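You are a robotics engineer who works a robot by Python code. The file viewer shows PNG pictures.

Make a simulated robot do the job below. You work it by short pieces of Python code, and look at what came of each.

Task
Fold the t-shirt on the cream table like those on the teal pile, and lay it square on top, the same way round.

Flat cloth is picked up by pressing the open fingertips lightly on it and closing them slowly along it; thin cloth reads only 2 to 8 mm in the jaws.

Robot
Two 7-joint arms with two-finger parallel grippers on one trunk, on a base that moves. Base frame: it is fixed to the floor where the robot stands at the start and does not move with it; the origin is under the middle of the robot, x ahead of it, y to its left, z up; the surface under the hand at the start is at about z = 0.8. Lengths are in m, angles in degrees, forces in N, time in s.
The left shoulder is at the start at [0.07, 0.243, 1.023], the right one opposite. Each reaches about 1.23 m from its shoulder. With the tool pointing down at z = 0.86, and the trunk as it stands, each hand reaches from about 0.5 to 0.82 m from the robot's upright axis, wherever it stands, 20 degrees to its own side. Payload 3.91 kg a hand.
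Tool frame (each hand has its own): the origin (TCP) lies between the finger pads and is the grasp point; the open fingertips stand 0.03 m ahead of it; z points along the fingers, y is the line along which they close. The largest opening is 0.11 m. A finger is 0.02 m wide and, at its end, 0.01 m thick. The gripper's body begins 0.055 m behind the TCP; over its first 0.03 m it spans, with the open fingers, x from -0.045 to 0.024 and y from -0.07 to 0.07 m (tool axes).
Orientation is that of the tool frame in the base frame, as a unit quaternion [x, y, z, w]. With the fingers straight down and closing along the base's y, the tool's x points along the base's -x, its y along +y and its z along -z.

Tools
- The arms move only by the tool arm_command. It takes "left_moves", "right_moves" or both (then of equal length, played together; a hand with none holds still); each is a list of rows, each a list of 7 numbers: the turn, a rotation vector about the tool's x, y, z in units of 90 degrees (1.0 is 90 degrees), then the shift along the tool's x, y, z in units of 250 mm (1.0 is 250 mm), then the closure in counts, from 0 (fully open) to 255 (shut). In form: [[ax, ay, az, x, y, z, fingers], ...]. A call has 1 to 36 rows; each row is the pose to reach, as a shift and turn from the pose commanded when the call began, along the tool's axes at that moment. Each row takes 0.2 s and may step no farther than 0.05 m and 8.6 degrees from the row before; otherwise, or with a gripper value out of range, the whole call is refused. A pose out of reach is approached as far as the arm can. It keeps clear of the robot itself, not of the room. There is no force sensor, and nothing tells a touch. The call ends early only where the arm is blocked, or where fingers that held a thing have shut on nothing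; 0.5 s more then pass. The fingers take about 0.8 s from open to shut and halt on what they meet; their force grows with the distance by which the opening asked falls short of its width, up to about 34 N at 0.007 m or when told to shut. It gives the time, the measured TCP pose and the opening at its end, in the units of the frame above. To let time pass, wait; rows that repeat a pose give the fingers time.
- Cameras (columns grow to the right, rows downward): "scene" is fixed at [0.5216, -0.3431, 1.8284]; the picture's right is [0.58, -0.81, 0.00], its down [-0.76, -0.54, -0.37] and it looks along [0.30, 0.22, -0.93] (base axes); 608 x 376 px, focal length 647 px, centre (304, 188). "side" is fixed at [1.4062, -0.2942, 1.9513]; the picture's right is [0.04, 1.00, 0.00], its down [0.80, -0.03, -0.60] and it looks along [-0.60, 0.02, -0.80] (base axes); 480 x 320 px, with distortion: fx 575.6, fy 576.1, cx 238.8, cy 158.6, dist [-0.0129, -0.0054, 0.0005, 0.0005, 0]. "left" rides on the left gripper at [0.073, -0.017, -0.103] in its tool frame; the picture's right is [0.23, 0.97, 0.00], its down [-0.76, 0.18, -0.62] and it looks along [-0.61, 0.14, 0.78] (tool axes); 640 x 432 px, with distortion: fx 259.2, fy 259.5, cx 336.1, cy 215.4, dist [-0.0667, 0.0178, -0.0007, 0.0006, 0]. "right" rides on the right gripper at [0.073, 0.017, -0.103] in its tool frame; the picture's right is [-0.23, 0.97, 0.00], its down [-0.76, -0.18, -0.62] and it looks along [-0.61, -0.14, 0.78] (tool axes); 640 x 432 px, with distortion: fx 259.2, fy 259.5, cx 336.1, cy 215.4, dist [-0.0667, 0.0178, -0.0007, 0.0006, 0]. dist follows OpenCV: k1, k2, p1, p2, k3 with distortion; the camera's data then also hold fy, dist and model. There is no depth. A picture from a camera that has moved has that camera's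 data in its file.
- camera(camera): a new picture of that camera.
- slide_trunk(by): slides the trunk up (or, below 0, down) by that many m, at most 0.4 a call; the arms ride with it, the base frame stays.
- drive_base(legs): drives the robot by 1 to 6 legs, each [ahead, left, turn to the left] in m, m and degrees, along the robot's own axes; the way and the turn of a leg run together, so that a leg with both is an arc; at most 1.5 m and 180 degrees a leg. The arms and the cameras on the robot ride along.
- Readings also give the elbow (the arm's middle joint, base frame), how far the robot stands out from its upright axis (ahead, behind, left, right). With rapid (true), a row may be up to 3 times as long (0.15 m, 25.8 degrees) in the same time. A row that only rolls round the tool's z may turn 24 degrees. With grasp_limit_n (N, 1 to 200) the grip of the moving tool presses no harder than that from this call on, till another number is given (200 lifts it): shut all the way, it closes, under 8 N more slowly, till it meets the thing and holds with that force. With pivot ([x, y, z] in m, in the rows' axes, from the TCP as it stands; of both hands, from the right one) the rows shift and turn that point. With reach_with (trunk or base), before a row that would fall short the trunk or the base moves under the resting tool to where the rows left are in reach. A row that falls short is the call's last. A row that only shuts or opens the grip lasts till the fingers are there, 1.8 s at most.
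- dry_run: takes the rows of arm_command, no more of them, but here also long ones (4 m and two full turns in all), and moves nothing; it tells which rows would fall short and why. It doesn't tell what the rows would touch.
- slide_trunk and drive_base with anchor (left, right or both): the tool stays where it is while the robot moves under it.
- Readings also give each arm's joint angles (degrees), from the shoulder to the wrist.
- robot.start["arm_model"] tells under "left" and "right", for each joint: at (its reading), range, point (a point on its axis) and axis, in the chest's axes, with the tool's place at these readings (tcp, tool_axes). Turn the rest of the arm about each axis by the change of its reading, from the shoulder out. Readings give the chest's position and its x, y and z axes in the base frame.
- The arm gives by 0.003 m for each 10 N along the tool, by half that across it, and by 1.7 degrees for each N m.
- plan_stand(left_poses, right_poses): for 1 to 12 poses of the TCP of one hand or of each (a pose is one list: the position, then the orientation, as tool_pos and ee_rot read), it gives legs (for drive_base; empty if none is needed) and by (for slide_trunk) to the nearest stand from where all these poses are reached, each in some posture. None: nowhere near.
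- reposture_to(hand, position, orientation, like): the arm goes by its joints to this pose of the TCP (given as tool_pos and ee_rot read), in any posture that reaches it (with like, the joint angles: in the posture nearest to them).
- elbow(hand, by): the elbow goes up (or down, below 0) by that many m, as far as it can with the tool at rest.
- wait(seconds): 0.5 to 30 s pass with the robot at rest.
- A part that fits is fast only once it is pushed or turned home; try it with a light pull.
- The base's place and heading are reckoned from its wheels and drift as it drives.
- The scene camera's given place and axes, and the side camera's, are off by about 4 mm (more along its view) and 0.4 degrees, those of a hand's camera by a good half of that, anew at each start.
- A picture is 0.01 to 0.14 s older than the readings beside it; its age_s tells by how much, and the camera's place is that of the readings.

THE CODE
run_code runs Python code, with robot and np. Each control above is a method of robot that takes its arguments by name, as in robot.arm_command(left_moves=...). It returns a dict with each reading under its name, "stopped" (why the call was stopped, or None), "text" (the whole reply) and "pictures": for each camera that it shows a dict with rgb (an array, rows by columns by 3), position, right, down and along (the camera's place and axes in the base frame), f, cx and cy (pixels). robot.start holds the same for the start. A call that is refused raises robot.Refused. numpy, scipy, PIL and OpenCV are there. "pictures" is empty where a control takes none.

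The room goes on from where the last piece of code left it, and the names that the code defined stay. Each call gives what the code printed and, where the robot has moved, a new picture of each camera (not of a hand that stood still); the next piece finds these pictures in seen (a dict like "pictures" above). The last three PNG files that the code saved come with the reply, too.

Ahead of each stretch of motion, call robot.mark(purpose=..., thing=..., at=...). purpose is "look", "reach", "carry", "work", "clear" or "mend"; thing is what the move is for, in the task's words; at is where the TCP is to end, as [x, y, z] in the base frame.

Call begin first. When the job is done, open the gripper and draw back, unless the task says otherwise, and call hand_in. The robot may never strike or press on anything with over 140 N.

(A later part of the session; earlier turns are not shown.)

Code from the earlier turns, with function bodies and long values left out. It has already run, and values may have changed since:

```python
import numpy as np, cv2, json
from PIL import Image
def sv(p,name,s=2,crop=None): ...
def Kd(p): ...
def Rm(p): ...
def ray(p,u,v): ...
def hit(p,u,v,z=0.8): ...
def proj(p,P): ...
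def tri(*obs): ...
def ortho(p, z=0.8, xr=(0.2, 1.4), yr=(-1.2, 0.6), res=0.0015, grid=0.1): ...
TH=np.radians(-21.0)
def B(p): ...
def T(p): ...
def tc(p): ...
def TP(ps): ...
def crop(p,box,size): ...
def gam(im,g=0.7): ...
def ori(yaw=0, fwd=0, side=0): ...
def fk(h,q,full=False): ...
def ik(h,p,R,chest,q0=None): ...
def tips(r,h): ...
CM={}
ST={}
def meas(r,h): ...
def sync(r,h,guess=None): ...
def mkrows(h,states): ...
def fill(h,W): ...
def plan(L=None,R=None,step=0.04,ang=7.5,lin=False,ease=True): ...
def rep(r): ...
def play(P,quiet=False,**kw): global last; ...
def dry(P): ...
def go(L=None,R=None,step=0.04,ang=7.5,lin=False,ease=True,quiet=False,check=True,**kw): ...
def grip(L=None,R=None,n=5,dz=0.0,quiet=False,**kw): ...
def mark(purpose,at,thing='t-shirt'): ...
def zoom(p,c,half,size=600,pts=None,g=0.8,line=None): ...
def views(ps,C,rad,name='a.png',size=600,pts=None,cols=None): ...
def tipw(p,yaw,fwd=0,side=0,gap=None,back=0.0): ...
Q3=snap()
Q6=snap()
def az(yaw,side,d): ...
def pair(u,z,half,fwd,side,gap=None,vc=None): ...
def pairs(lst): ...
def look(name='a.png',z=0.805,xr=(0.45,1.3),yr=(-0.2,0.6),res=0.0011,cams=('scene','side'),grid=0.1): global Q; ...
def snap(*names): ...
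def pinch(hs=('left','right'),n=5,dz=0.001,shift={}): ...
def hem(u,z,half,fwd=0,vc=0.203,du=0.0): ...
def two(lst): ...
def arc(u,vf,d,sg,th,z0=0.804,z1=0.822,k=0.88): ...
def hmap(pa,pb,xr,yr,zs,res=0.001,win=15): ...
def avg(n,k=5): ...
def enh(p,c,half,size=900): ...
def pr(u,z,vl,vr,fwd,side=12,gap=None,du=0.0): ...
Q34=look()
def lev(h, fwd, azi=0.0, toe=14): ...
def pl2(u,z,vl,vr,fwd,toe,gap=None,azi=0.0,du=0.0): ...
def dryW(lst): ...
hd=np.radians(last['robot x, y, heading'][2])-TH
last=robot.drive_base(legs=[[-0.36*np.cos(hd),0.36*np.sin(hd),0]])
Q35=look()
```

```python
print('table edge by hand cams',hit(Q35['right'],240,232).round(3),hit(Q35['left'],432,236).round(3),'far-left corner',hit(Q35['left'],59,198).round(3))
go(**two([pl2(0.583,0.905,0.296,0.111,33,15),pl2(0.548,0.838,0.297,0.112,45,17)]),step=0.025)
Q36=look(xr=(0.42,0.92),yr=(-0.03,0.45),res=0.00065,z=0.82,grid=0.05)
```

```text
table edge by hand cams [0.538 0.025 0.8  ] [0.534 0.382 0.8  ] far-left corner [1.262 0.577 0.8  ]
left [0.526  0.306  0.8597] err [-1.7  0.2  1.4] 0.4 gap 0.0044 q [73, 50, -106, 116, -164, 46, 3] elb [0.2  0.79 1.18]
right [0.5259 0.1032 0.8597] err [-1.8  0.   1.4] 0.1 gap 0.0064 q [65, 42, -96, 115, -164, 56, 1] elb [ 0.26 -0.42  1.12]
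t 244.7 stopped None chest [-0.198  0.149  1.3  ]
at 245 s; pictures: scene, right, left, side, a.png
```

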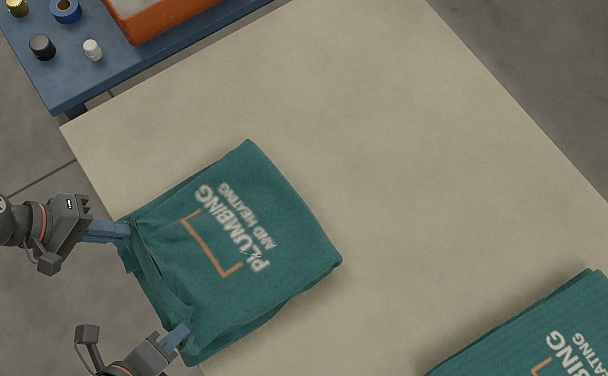

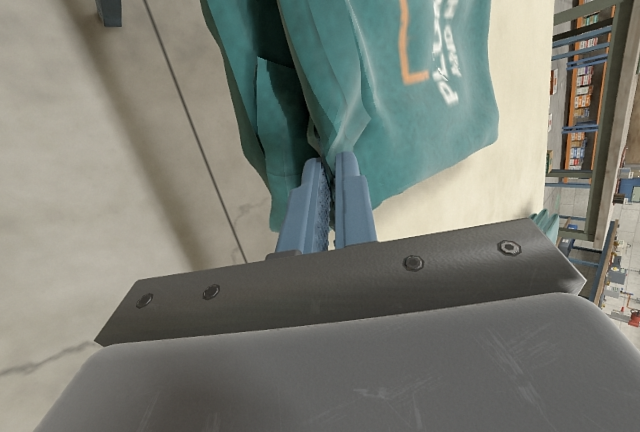

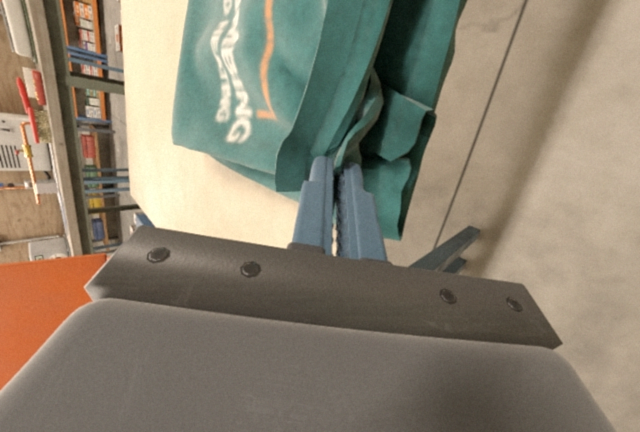

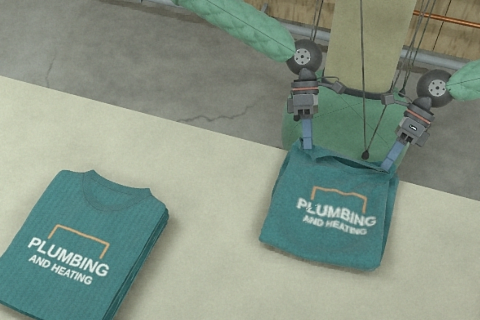

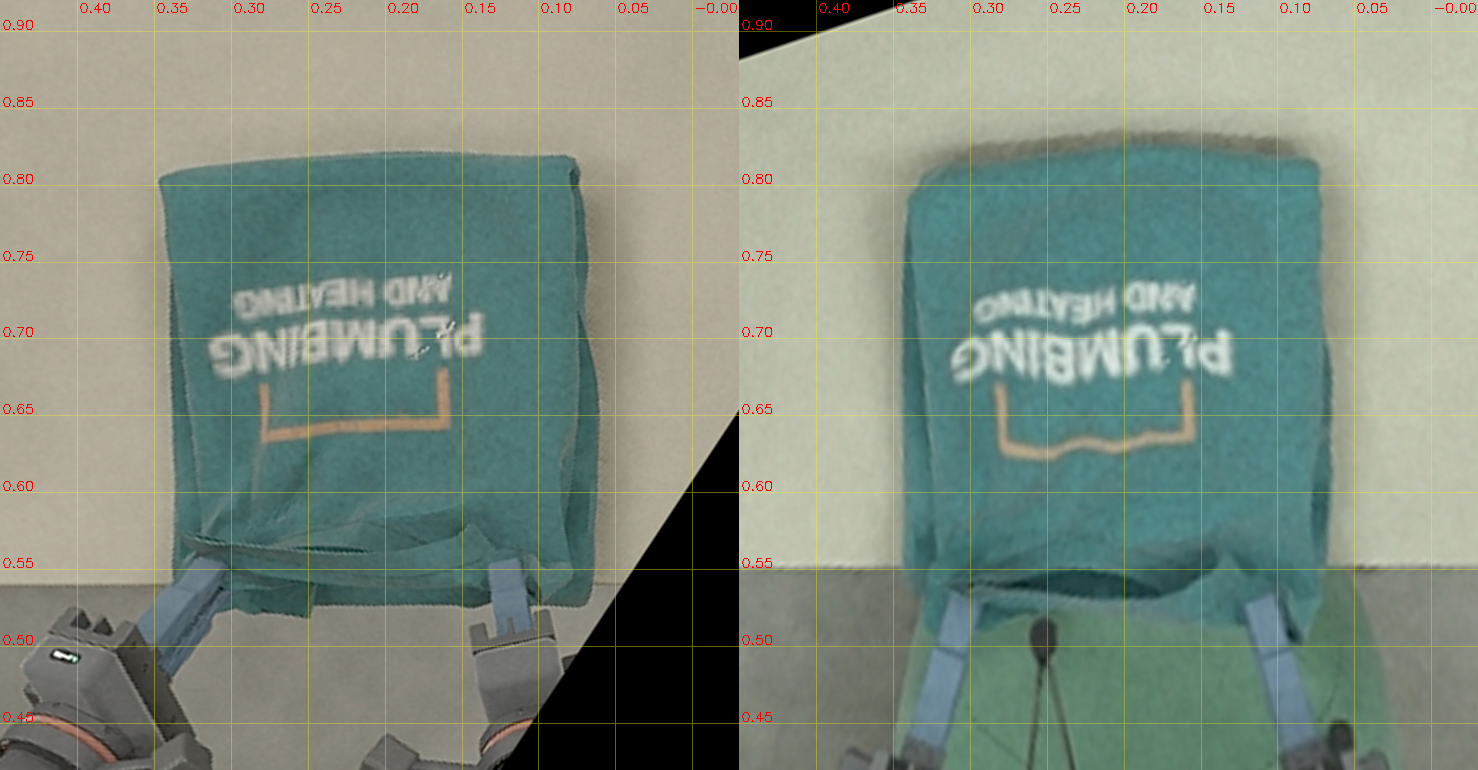

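```python
print('hem L corner',tri((Q35['scene'],106,236),(Q35['left'],466,207)),'hem L flap',tri((Q35['scene'],128,272),(Q35['left'],494,138)),'hem R',tri((Q36['scene'],187,366),(Q36['right'],273,231),(Q35['right'],222,201)))
go(**two([pl2(0.541,0.829,0.297,0.112,45,17)]),step=0.012,quiet=True)
mark('clear',ST['left'],'t-shirt shoulders')
go(**two([pl2(0.537,0.829,0.297,0.112,45,17,0.032)]),step=0.01,quiet=True)
go(**two([pl2(0.495,0.862,0.312,0.097,45,20,0.04),pl2(0.465,0.868,0.33,0.08,46,27,0.06)]),step=0.022)
Q37=look(xr=(0.42,0.92),yr=(-0.03,0.45),res=0.00065,z=0.82,grid=0.05)
```

```text
hem L corner (array([0.5167, 0.3289, 0.8104]), [0.0021, 0.0021]) hem L flap (array([0.5197, 0.2529, 0.8116]), [0.0003, 0.0003]) hem R (array([0.5253, 0.072 , 0.7831]), [0.0059, 0.0044, 0.0086])
left [0.4439 0.3445 0.8884] err [-1.8  0.9  1.8] 0.2 gap 0.0603 q [62, 62, -95, 125, -164, 36, -7] elb [0.1  0.86 1.16]
right [0.4451 0.0658 0.8893] err [-0.7 -0.6  2.7] 0.2 gap 0.0605 q [42, 51, -72, 126, -163, 50, -16] elb [ 0.13 -0.48  1.03]
t 250.1 stopped None chest [-0.201  0.149  1.3  ]
at 251 s; pictures: scene, right, left, side, a.png
```

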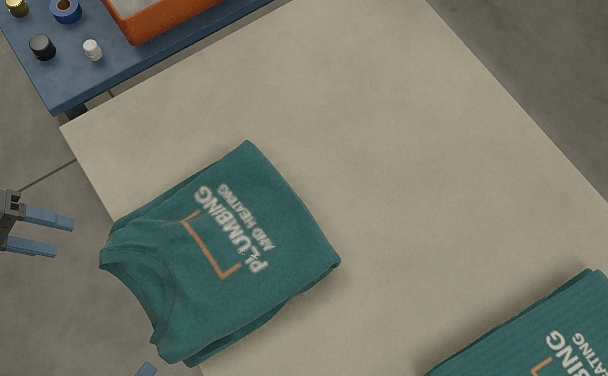

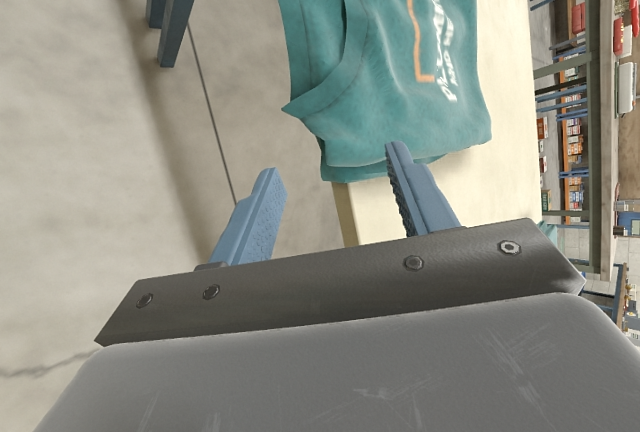

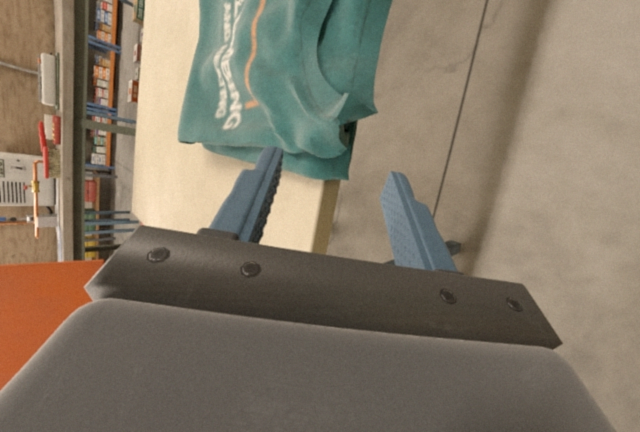

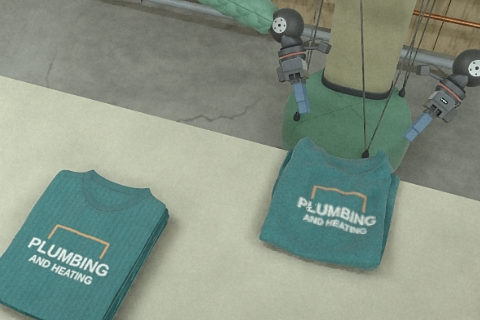

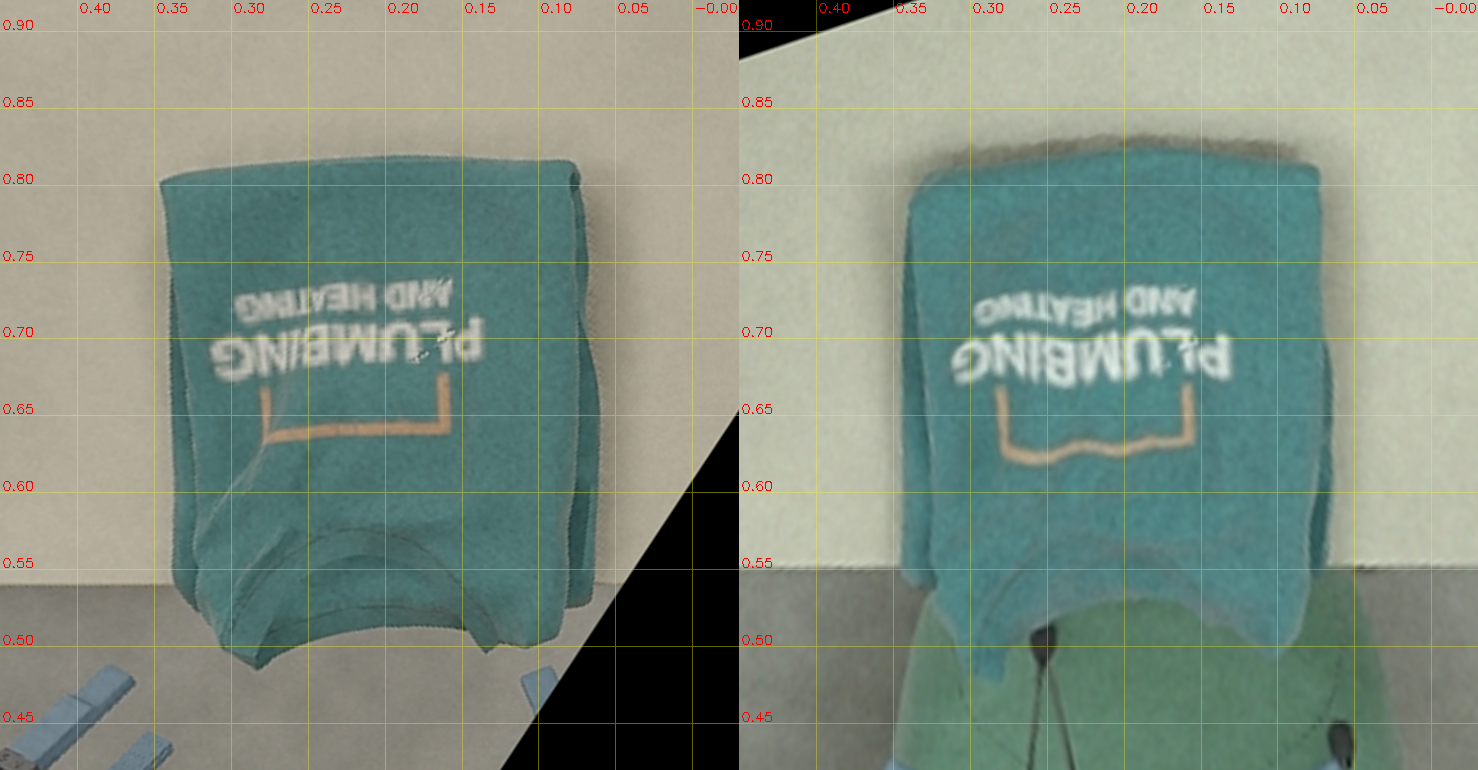

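```python
mark('reach',pl2(0.53,0.80,0.30,0.105,80,35)[0],'folded t-shirt')
last=robot.slide_trunk(by=-0.25,anchor='both')
rep(last)
for h in('left','right'): sync(last,h)
Q38=snap()
views([Q38['scene'],Q38['left'],Q38['side']],[0.525,0.30,0.805],0.07,name='a.png',size=620)
views([Q38['scene'],Q38['right'],Q38['side']],[0.525,0.105,0.805],0.07,name='b.png',size=620)
```

```text
left [0.4436 0.3437 0.8886] err [-2.2  0.1  2. ] 0.4 gap 0.0603 q [86, 66, -91, 136, -131, 47, -18] elb [0.09 0.88 1.03]
right [0.4446 0.0655 0.8894] err [-1.2 -0.9  2.8] 0.2 gap 0.0605 q [62, 53, -64, 136, -137, 67, -18] elb [ 0.2  -0.49  0.9 ]
t 255.3 stopped None chest [-0.202  0.149  1.051]
at 255 s; pictures: scene, side, a.png, b.png
```

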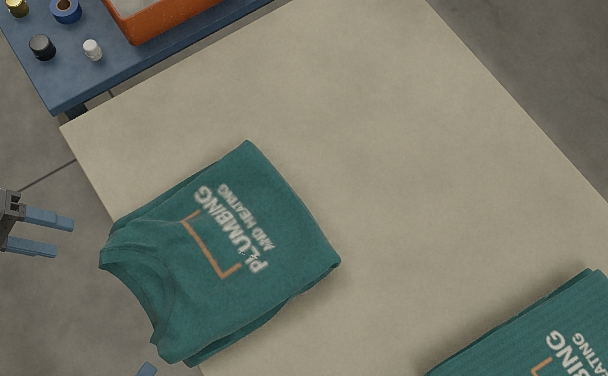

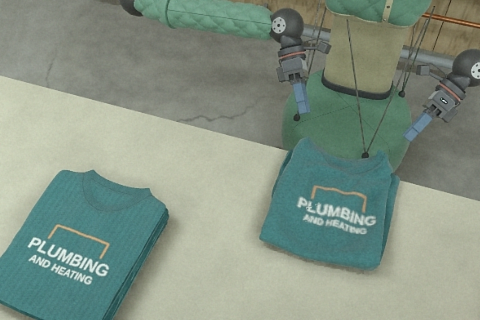

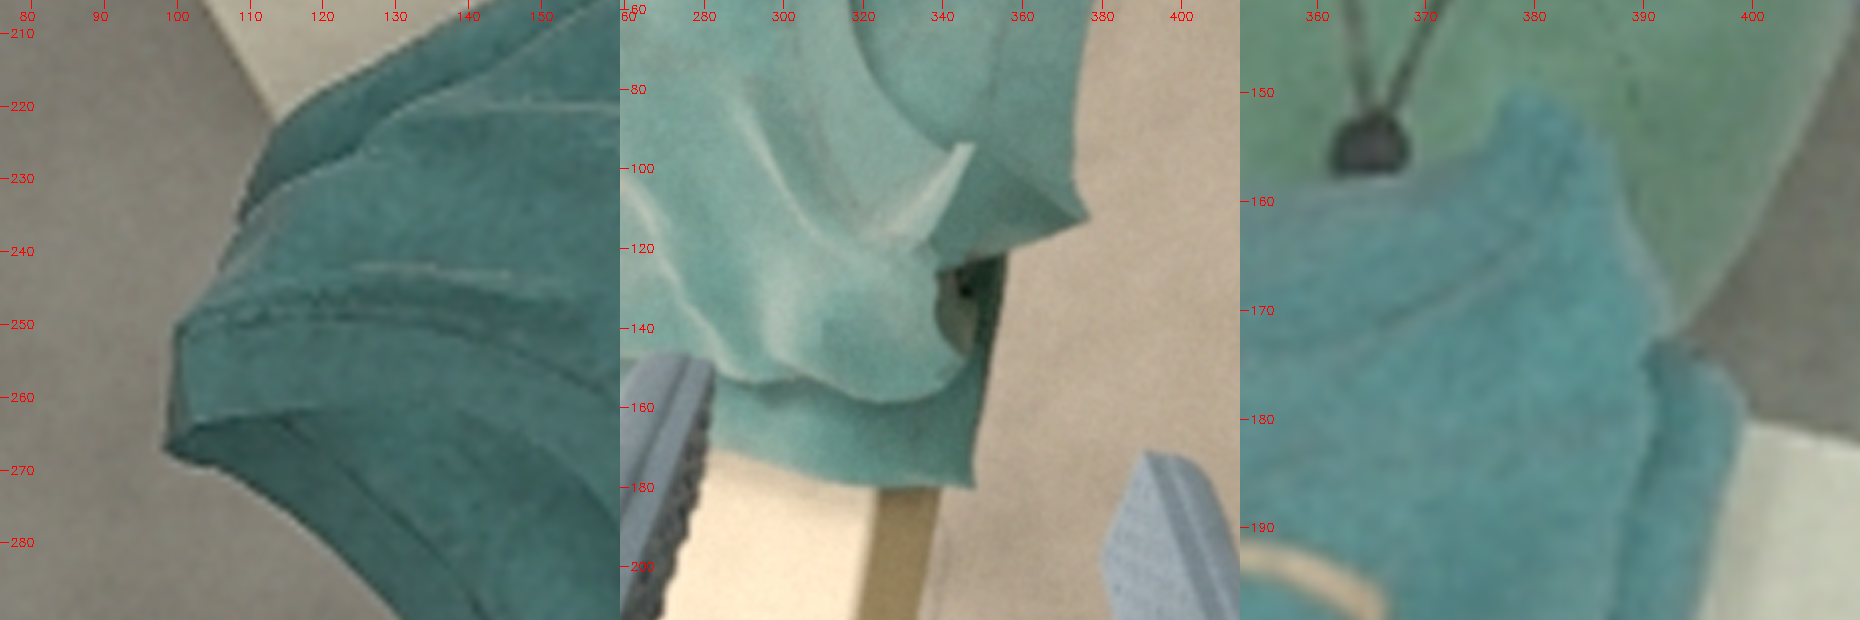

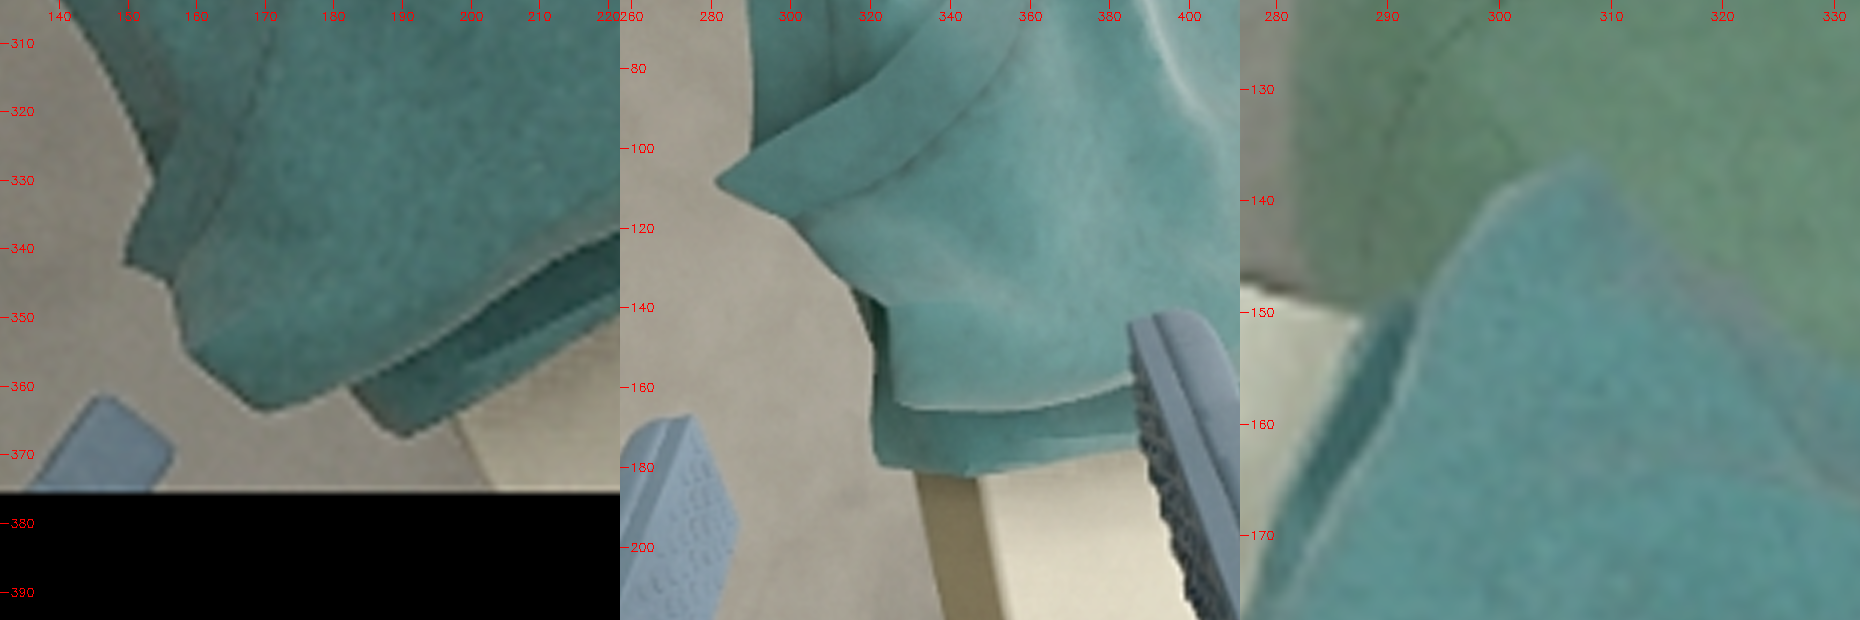

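```python
W=two([pl2(0.468,0.806,0.340,0.068,82,35,0.085)]);Pl=plan(**W,step=0.025,ang=6);t=dry(Pl);print(t)
print(dryW([pl2(0.468,0.806,0.340,0.068,82,35,0.085),pl2(0.528,0.80,0.30,0.108,82,35,0.085),pl2(0.55,0.82,0.30,0.108,80,35,0.0)]))
if 'every row' in t:
    play(Pl);Q39=snap()
    Image.fromarray(np.hstack([zoom(Q39['left'],(340,130),110,800),zoom(Q39['right'],(330,130),110,800,g=0.7)])).save('a.png')
```

```text
every row is in reach
every row is in reach
left [0.4439 0.3574 0.8084] err [ 0.2  0.2 -1. ] 0.4 gap 0.0836 q [14, 55, -31, 132, -164, 24, -47] elb [-0.05  0.83  0.74]
right [0.444  0.0511 0.8088] err [ 0.3  0.3 -0.6] 0.4 gap 0.0834 q [11, 37, -27, 134, -163, 38, -62] elb [-0.01 -0.4   0.62]
t 258.0 stopped None chest [-0.204  0.149  1.049]
at 258 s; pictures: scene, right, left, side, a.png
```

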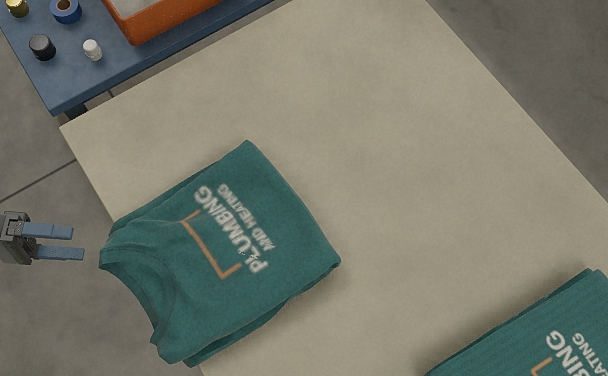

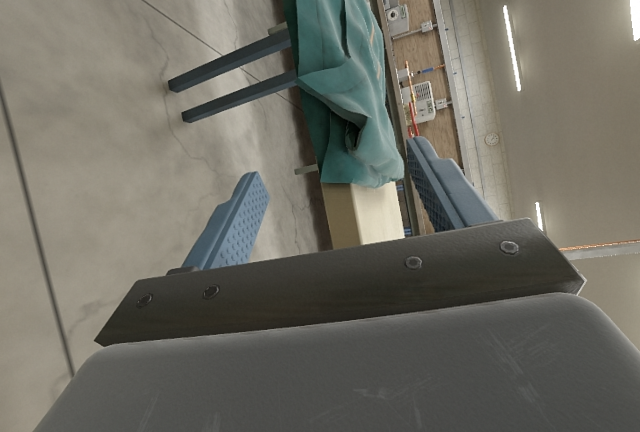

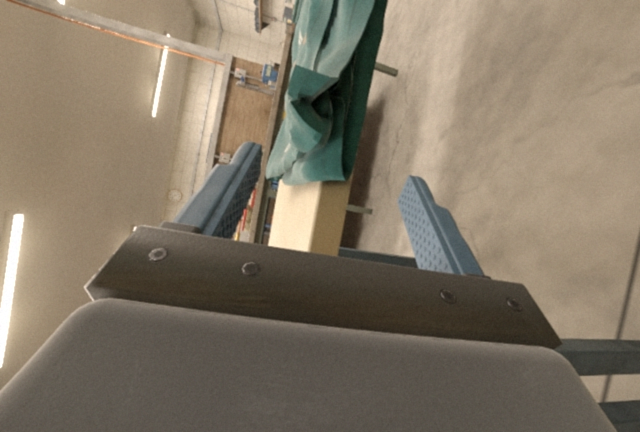

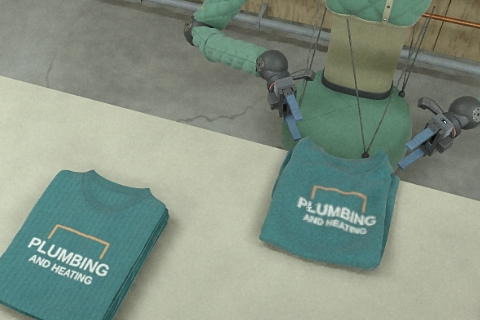

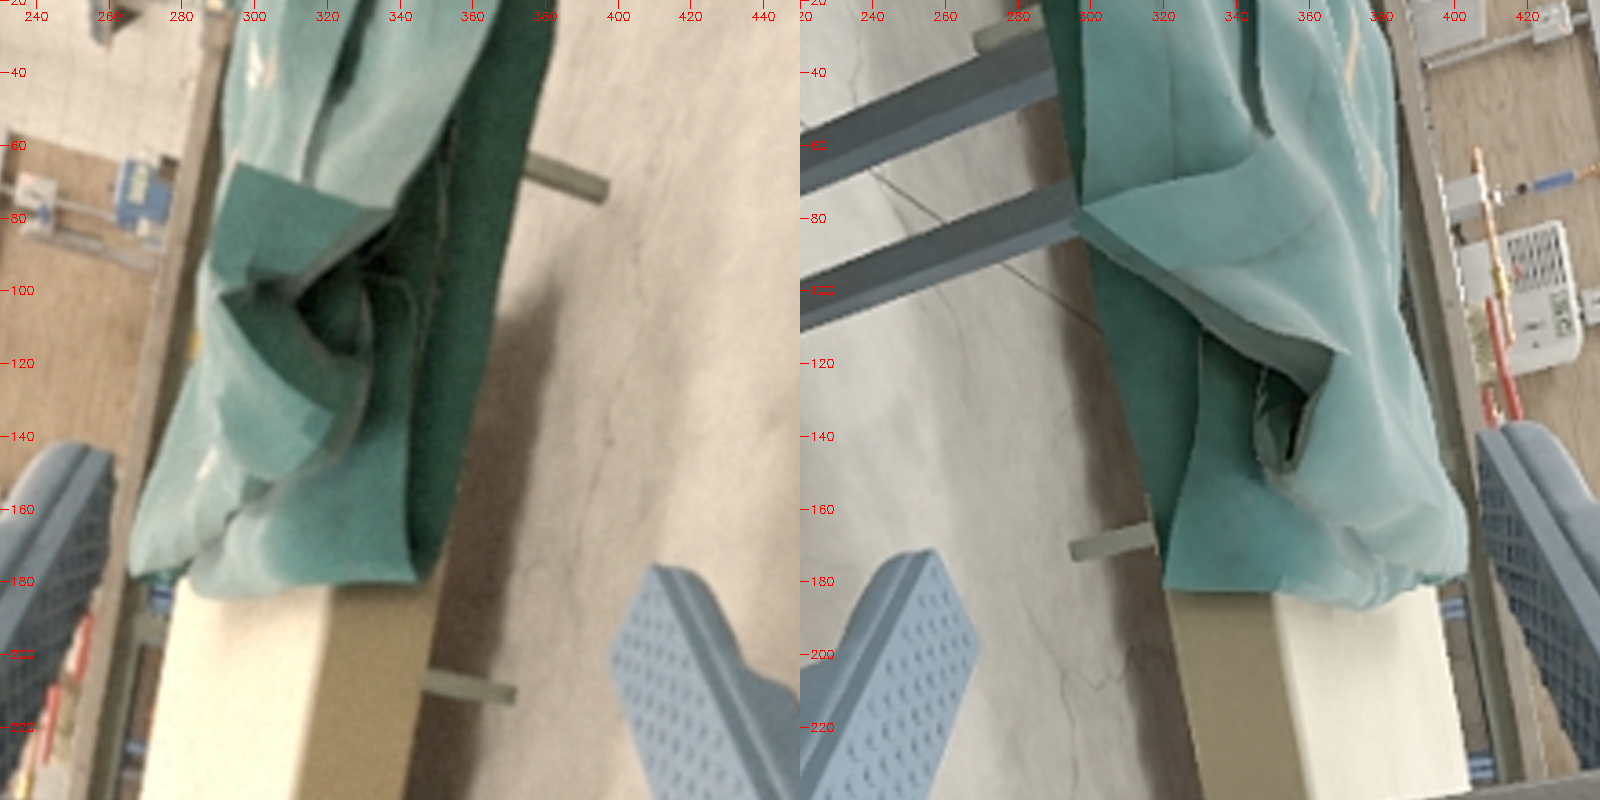

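```python
def tri_edge(pa,uv,pb,poly):
    poly=np.array(poly,float);pts=np.vstack([np.linspace(poly[i],poly[i+1],30) for i in range(len(poly)-1)])
    return min((tri((pa,*uv),(pb,*q)) for q in pts),key=lambda a:a[1][0])
print('L hem corner',tri((Q39['left'],346,180),(Q38['left'],348,180)))
print('R hem corner',tri((Q39['right'],320,182),(Q38['right'],322,179)))
print('L neck',tri((Q39['left'],337,77),(Q38['left'],377,112),(Q38['scene'],98,267)),tri((Q39['left'],296,65),(Q38['left'],346,94)))
print('R neck',tri((Q39['right'],296,80),(Q38['right'],281,108),(Q38['scene'],149,342)))
print('R sh',tri((Q39['right'],354,148),(Q38['right'],327,163)),'L sh',tri((Q39['left'],322,135),(Q38['left'],346,148)))
print('table top edge L',tri_edge(Q39['left'],(317,200),Q38['left'],[(323,180),(312,250)]),'R',tri_edge(Q39['right'],(353,200),Q38['right'],[(347,182),(358,245)]))
print('table low edge L',tri_edge(Q39['left'],(348,200),Q38['left'],[(340,180),(326,250)]),'R',tri_edge(Q39['right'],(324,200),Q38['right'],[(331,182),(344,245)]))
for h,uvs in(('left',[(355,160),(361,135),(366,110),(371,85)]),('right',[(317,160),(310,135),(303,110),(297,85)])):
    for uv in uvs:
        o,rr=ray(Q39[h],*uv);print(h,uv,[(o+rr*(u-o[0])/rr[0]).round(3) for u in(0.515,0.525)])
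```

```text
L hem corner (array([0.5184, 0.3377, 0.7833]), [0.0, 0.0])
R hem corner (array([0.524 , 0.0715, 0.7754]), [0.0011, 0.0011])
L neck (array([0.4822, 0.2819, 0.8141]), [0.0024, 0.0017, 0.004]) (array([0.4944, 0.2747, 0.8386]), [0.0003, 0.0003])
R neck (array([0.4919, 0.1418, 0.7826]), [0.0016, 0.0011, 0.0018])
R sh (array([0.5054, 0.0868, 0.8117]), [0.0003, 0.0003]) L sh (array([0.5069, 0.3106, 0.8108]), [0.0004, 0.0004])
table top edge L (array([0.5351, 0.3572, 0.7999]), [0.0004, 0.0004]) R (array([0.5358, 0.0505, 0.7976]), [0.0005, 0.0005])
table low edge L (array([0.5365, 0.3529, 0.7727]), [0.0004, 0.0004]) R (array([0.5371, 0.0555, 0.7718]), [0.0001, 0.0001])
left (355, 160) [array([0.515, 0.321, 0.78 ]), array([0.525, 0.319, 0.777])]
left (361, 135) [array([0.515, 0.301, 0.779]), array([0.525, 0.298, 0.776])]
left (366, 110) [array([0.515, 0.281, 0.779]), array([0.525, 0.277, 0.776])]
left (371, 85) [array([0.515, 0.261, 0.779]), array([0.525, 0.256, 0.776])]
right (317, 160) [array([0.515, 0.087, 0.78 ]), array([0.525, 0.089, 0.776])]
right (310, 135) [array([0.515, 0.107, 0.778]), array([0.525, 0.11 , 0.774])]
right (303, 110) [array([0.515, 0.128, 0.776]), array([0.525, 0.131, 0.772])]
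right (297, 85) [array([0.515, 0.148, 0.775]), array([0.525, 0.153, 0.771])]
at 258 s; pictures: none, as the robot has not moved
```

```python
def low(u,z,vl,vr,fwd,toe,gap,azi=0.0,du=0.0,real=None):
    g=gap if real is None else real;a=np.radians(fwd)
    return pl2(u+g/2*np.cos(a),z+g/2*np.sin(a),vl,vr,fwd,toe,gap,azi,du)
for toe in(12,16,20,25):
    t=dryW([low(0.495,0.762,0.31,0.092,84,toe+4,0.088),low(0.53,0.763,0.297,0.105,84,toe,0.088),low(0.527,0.803,0.297,0.105,84,toe,0.05),low(0.53,0.803,0.297,0.105,84,toe,0.01)]);print(toe,t[:200])
    if 'every row' in t: break
TOE=toe;U0=0.533-0.01*np.sin(np.radians(TOE))
go(**two([low(0.49,0.761,0.312,0.091,84,TOE+4,0.088),low(U0,0.763,0.297,0.105,84,TOE,0.088)]),step=0.018,ang=5)
Q40=snap()
def hands(Q,name='a.png',c=(335,150),half=110): Image.fromarray(np.hstack([zoom(Q['left'],(c[0]+10,c[1]),half,800),zoom(Q['right'],(c[0]-10,c[1]),half,800,g=0.7)])).save(name)
hands(Q40)
```

```text
12 left hand would fall short: row 2, 3, 4 (row 2: the arm would meet the robot's body; short by 0.021 m and 2.0 degrees; another posture of the arm reaches the last pose; with reach_with the robot looks
16 right hand would fall short: row 1, 2, 3, 4 (row 1: the arm would meet the robot's body; short by 0.008 m and 3.0 degrees; another posture of the arm reaches the last pose; with reach_with the robot l
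20 right hand would fall short: row 2, 3, 4 (row 2: the arm would meet the robot's body; short by 0.028 m and 3.0 degrees; another posture of the arm reaches the last pose; with reach_with the robot look
25 every row is in reach
left [0.5071 0.3094 0.8087] err [ 0.8 -0.3 -0.9] 0.5 gap 0.0876 q [11, 29, -21, 128, -164, 40, -69] elb [-0.02  0.64  0.59]
right [0.506  0.0927 0.8088] err [-0.3  0.4 -0.8] 0.4 gap 0.0873 q [6, 0, -12, 128, -164, 50, -98] elb [-0.05 -0.08  0.52]
t 259.7 stopped None chest [-0.204  0.15   1.049]
at 260 s; pictures: scene, right, left, side, a.png
```

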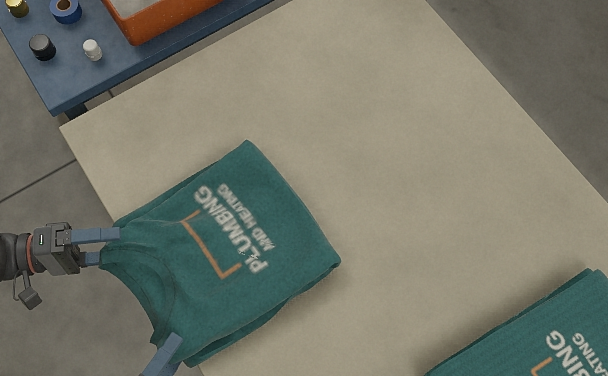

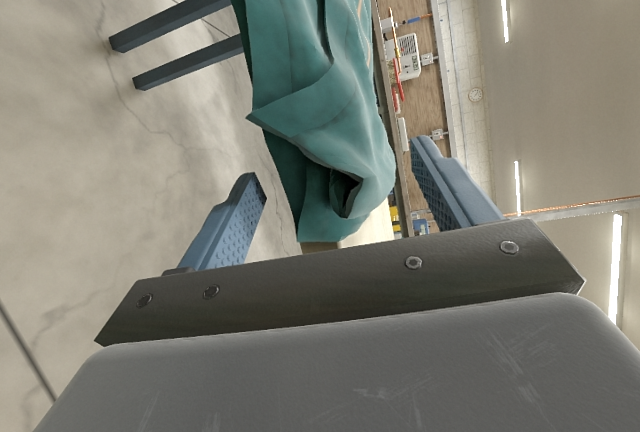

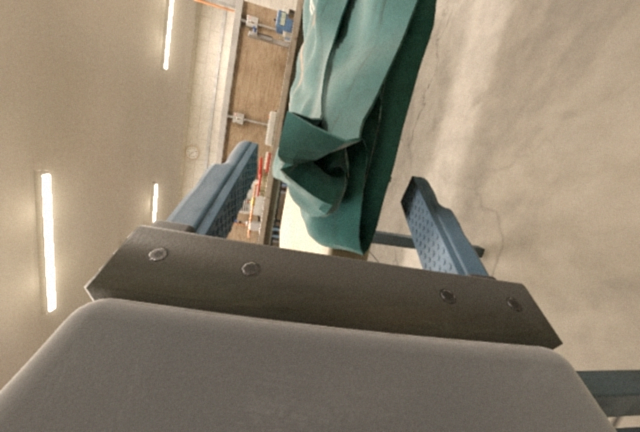

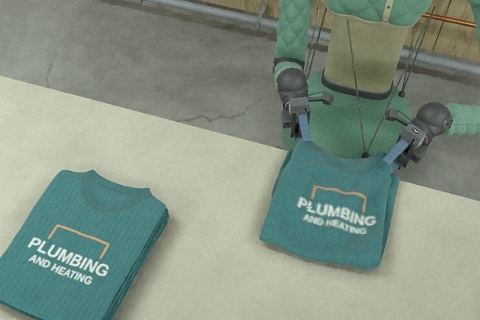

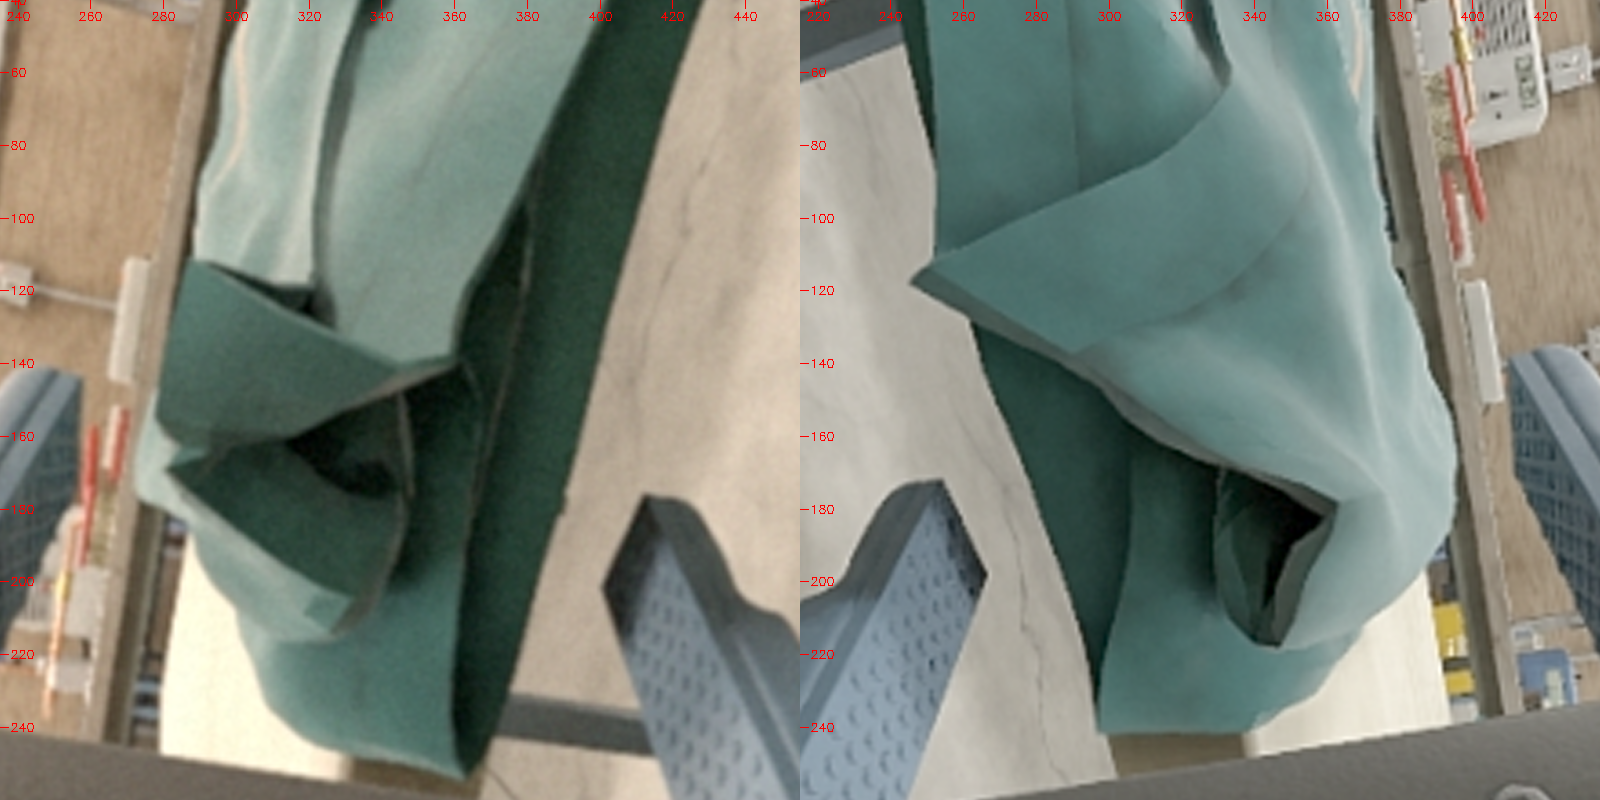

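```python
go(**two([low(U0+0.0015,0.776,0.297,0.105,84,TOE,0.08),low(U0+0.0005,0.784,0.297,0.105,84,TOE,0.072),low(U0-0.003,0.793,0.297,0.105,84,TOE,0.064)]),step=0.005)
Q41=snap();hands(Q41,c=(335,170),half=90)
```

```text
time_s: 261.3
left_tool_pos: [0.5859, 0.1063, 0.8115]
left_ee_rot: [-0.301, 0.69, -0.618, 0.228]
left_finger_gap: 0.0706
left_joint angles: [10.4, 24.1, -17.1, 128.9, -159.6, 45.3, -76.8]
left_elbow: [0.193, 0.574, 0.566]
right_tool_pos: [0.503, -0.0942, 0.8271]
right_ee_rot: [0.517, 0.53, 0.505, 0.444]
right_finger_gap: 0.0634
right_joint angles: [6.1, -1.8, -10.8, 130.0, -163.5, 52.6, -99.1]
right_elbow: [-0.062, -0.047, 0.516]
left joints allow a turn about the tool's z of: [100.0, -80.0]
right joints allow a turn about the tool's z of: [10.0, -70.0]
trunk travel left (down, up): [-0.495, 0.445]
robot x, y, heading: [-0.1413, 0.2153, -19.5]
stands out: [0.76, 0.27, 0.54, 0.31]
chest position: [-0.1307, 0.2114, 1.0487]
chest axes: [[0.9417, -0.3362, -0.0114], [0.3362, 0.9418, -0.0023], [0.0115, -0.0017, 0.9999]]
left [0.5089 0.3092 0.8115] err [  6.8  -0.5 -16.2] 2.3 gap 0.0706 q [10, 24, -17, 129, -160, 45, -77] elb [-0.03  0.61  0.57]
right [0.5033 0.0923 0.8271] err [ 1.3 -0.  -0.6] 0.5 gap 0.0634 q [6, -2, -11, 130, -164, 53, -99] elb [-0.04 -0.07  0.52]
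t 261.3 stopped None chest [-0.198  0.151  1.049]
Traceback (most recent call last):
  File "code72", line 2, in <module>
    go(**two([low(U0+0.0015,0.776,0.297,0.105,84,TOE,0.08),low(U0+0.0005,0.784,0.297,0.105,84,TOE,0.072),low(U0-0.003,0.793,0.297,0.105,84,TOE,0.064)]),step=0.005)
    ~~^^^^^^^^^^^^^^^^^^^^^^^^^^^^^^^^^^^^^^^^^^^^^^^^^^^^^^^^^^^^^^^^^^^^^^^^^^^^^^^^^^^^^^^^^^^^^^^^^^^^^^^^^^^^^^^^^^^^^^^^^^^^^^^^^^^^^^^^^^^^^^^^^^^^^^^^^^^^^
  File "code7", line 70, in go
    return play(P,quiet,**kw)
  File "code7", line 58, in play
    raise RuntimeError('stopped/short')
RuntimeError: stopped/short
at 261 s; pictures: scene, right, left, side
```

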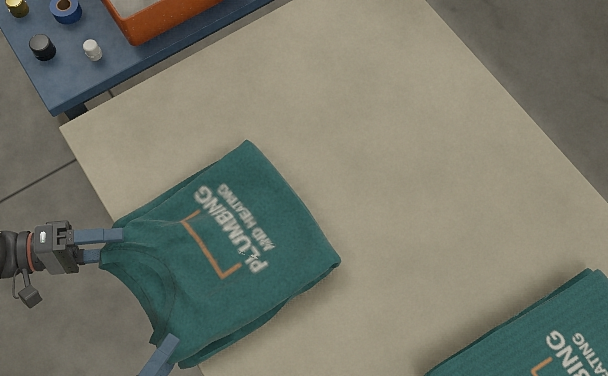

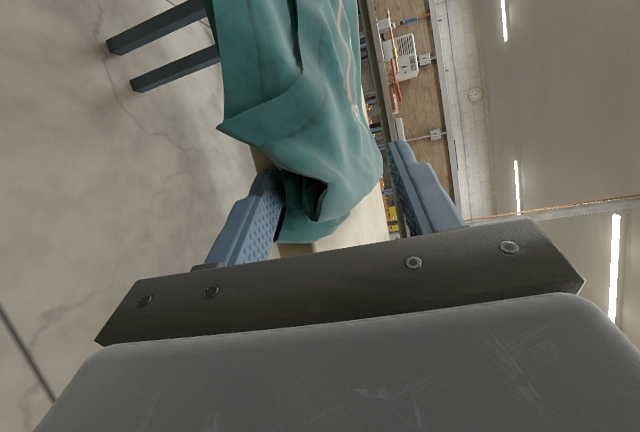

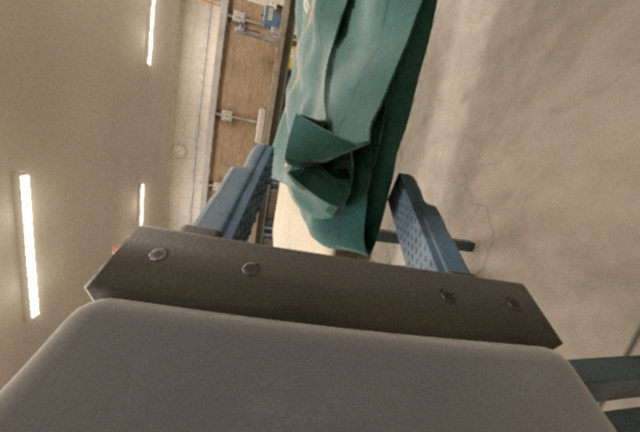

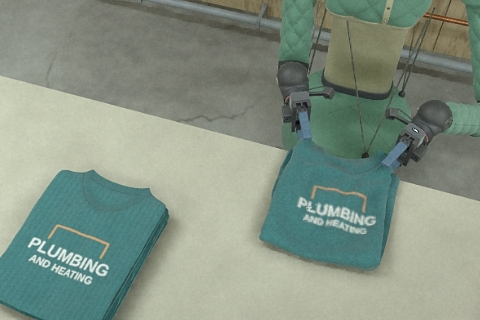

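```python
tg=low(U0-0.003,0.793,0.297,0.105,84,TOE,0.064)
for h,w in zip(('left','right'),tg): ST[h]=np.array(w,float);CM[h]=(ST[h][:3].copy(),ori(*ST[h][3:6]))
w=low(U0-0.003,0.765,0.297,0.105,84,TOE,0.08)[0]
mark('mend',w,'folded t-shirt')
s=np.array([0.5*(ST['left']+np.array(w)),np.array(w,float)]);s[:,6]=0.08
play({'left':s})
Q41=snap();hands(Q41,c=(335,180),half=80)
```

```text
left [0.5031 0.3095 0.8069] err [ 0.2 -0.1 -0.7] 0.1 gap 0.0794 q [8, 21, -15, 128, -158, 43, -82] elb [-0.04  0.58  0.55]
right [0.5019 0.0928 0.8264] err [-0.2  0.5 -1.3] 0.6 gap 0.0634 q [6, -2, -11, 129, -164, 52, -99] elb [-0.04 -0.07  0.52]
t 262.9 stopped None chest [-0.204  0.149  1.049]
at 264 s; pictures: scene, left, side, a.png
```

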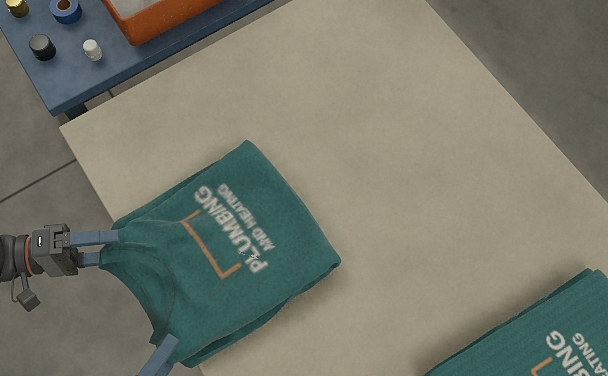

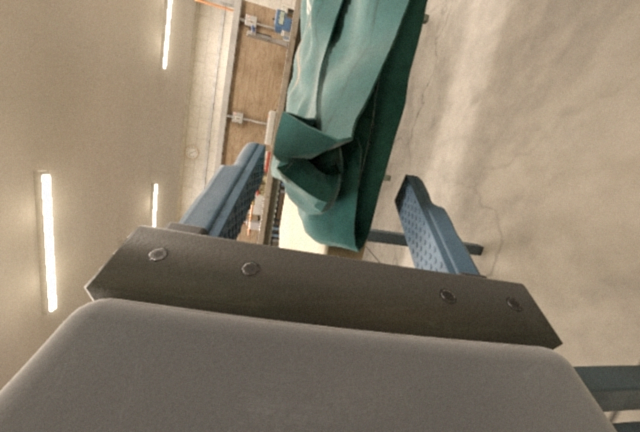

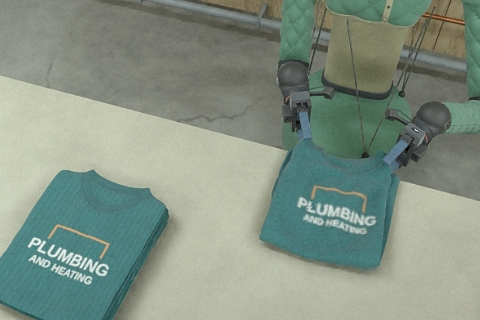

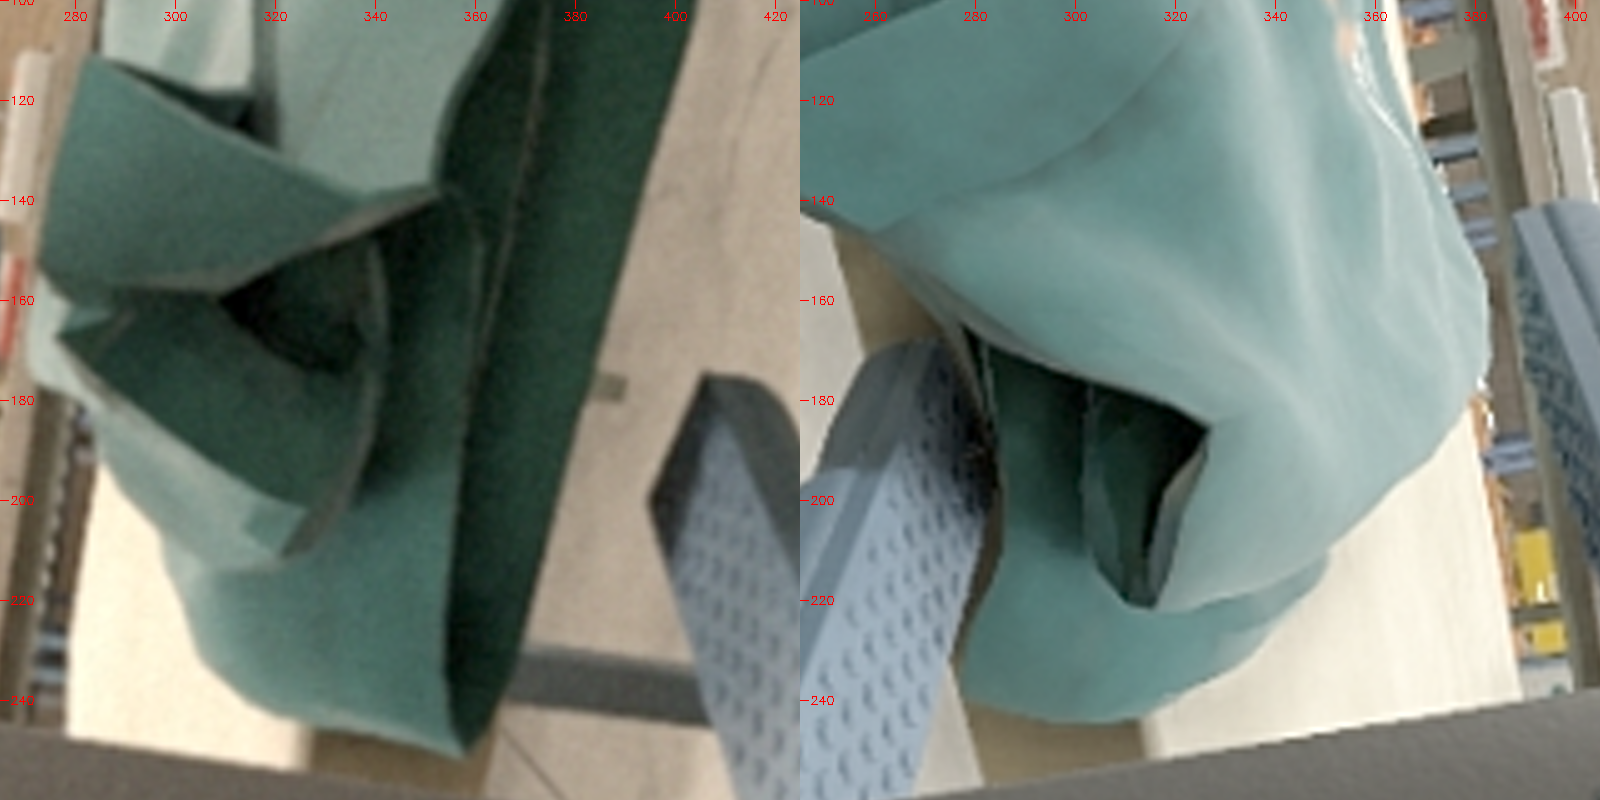

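```python
mark('reach',low(U0,0.803,0.297,0.105,84,TOE,0.01)[0],'folded t-shirt')
go(L=[low(U0-0.002,0.779,0.297,0.105,84,TOE,0.08)[0]],step=0.005)
if meas(last,'left')[0][2]-CM['left'][0][2]>-0.003:
    go(L=[low(U0-0.0035,0.793,0.297,0.105,84,TOE,0.064)[0]],step=0.005,quiet=True)
    go(**two([low(U0-0.0035,0.803,0.297,0.105,84,TOE,0.056)]),step=0.005)
Q42=snap();hands(Q42,c=(335,180),half=80)
```

```text
left [0.5044 0.3097 0.8208] err [ 0.5  0.1 -0.8] 0.1 gap 0.0794 q [9, 21, -15, 129, -158, 44, -81] elb [-0.03  0.58  0.56]
right [0.5021 0.0928 0.8266] err [ 0.   0.5 -1.1] 0.6 gap 0.0634 q [6, -2, -11, 129, -164, 52, -99] elb [-0.04 -0.07  0.52]
t 264.7 stopped None chest [-0.204  0.149  1.049]
left [0.5018 0.31   0.8327] err [ 0.7  0.4 -1. ] 0.5 gap 0.0559 q [10, 21, -15, 130, -158, 46, -80] elb [-0.03  0.58  0.56]
right [0.5012 0.0933 0.8332] err [ 0.1  1.  -0.5] 0.5 gap 0.0559 q [6, -3, -11, 130, -164, 54, -100] elb [-0.04 -0.06  0.52]
t 266.9 stopped None chest [-0.204  0.149  1.049]
at 267 s; pictures: scene, right, left, side, a.png
```

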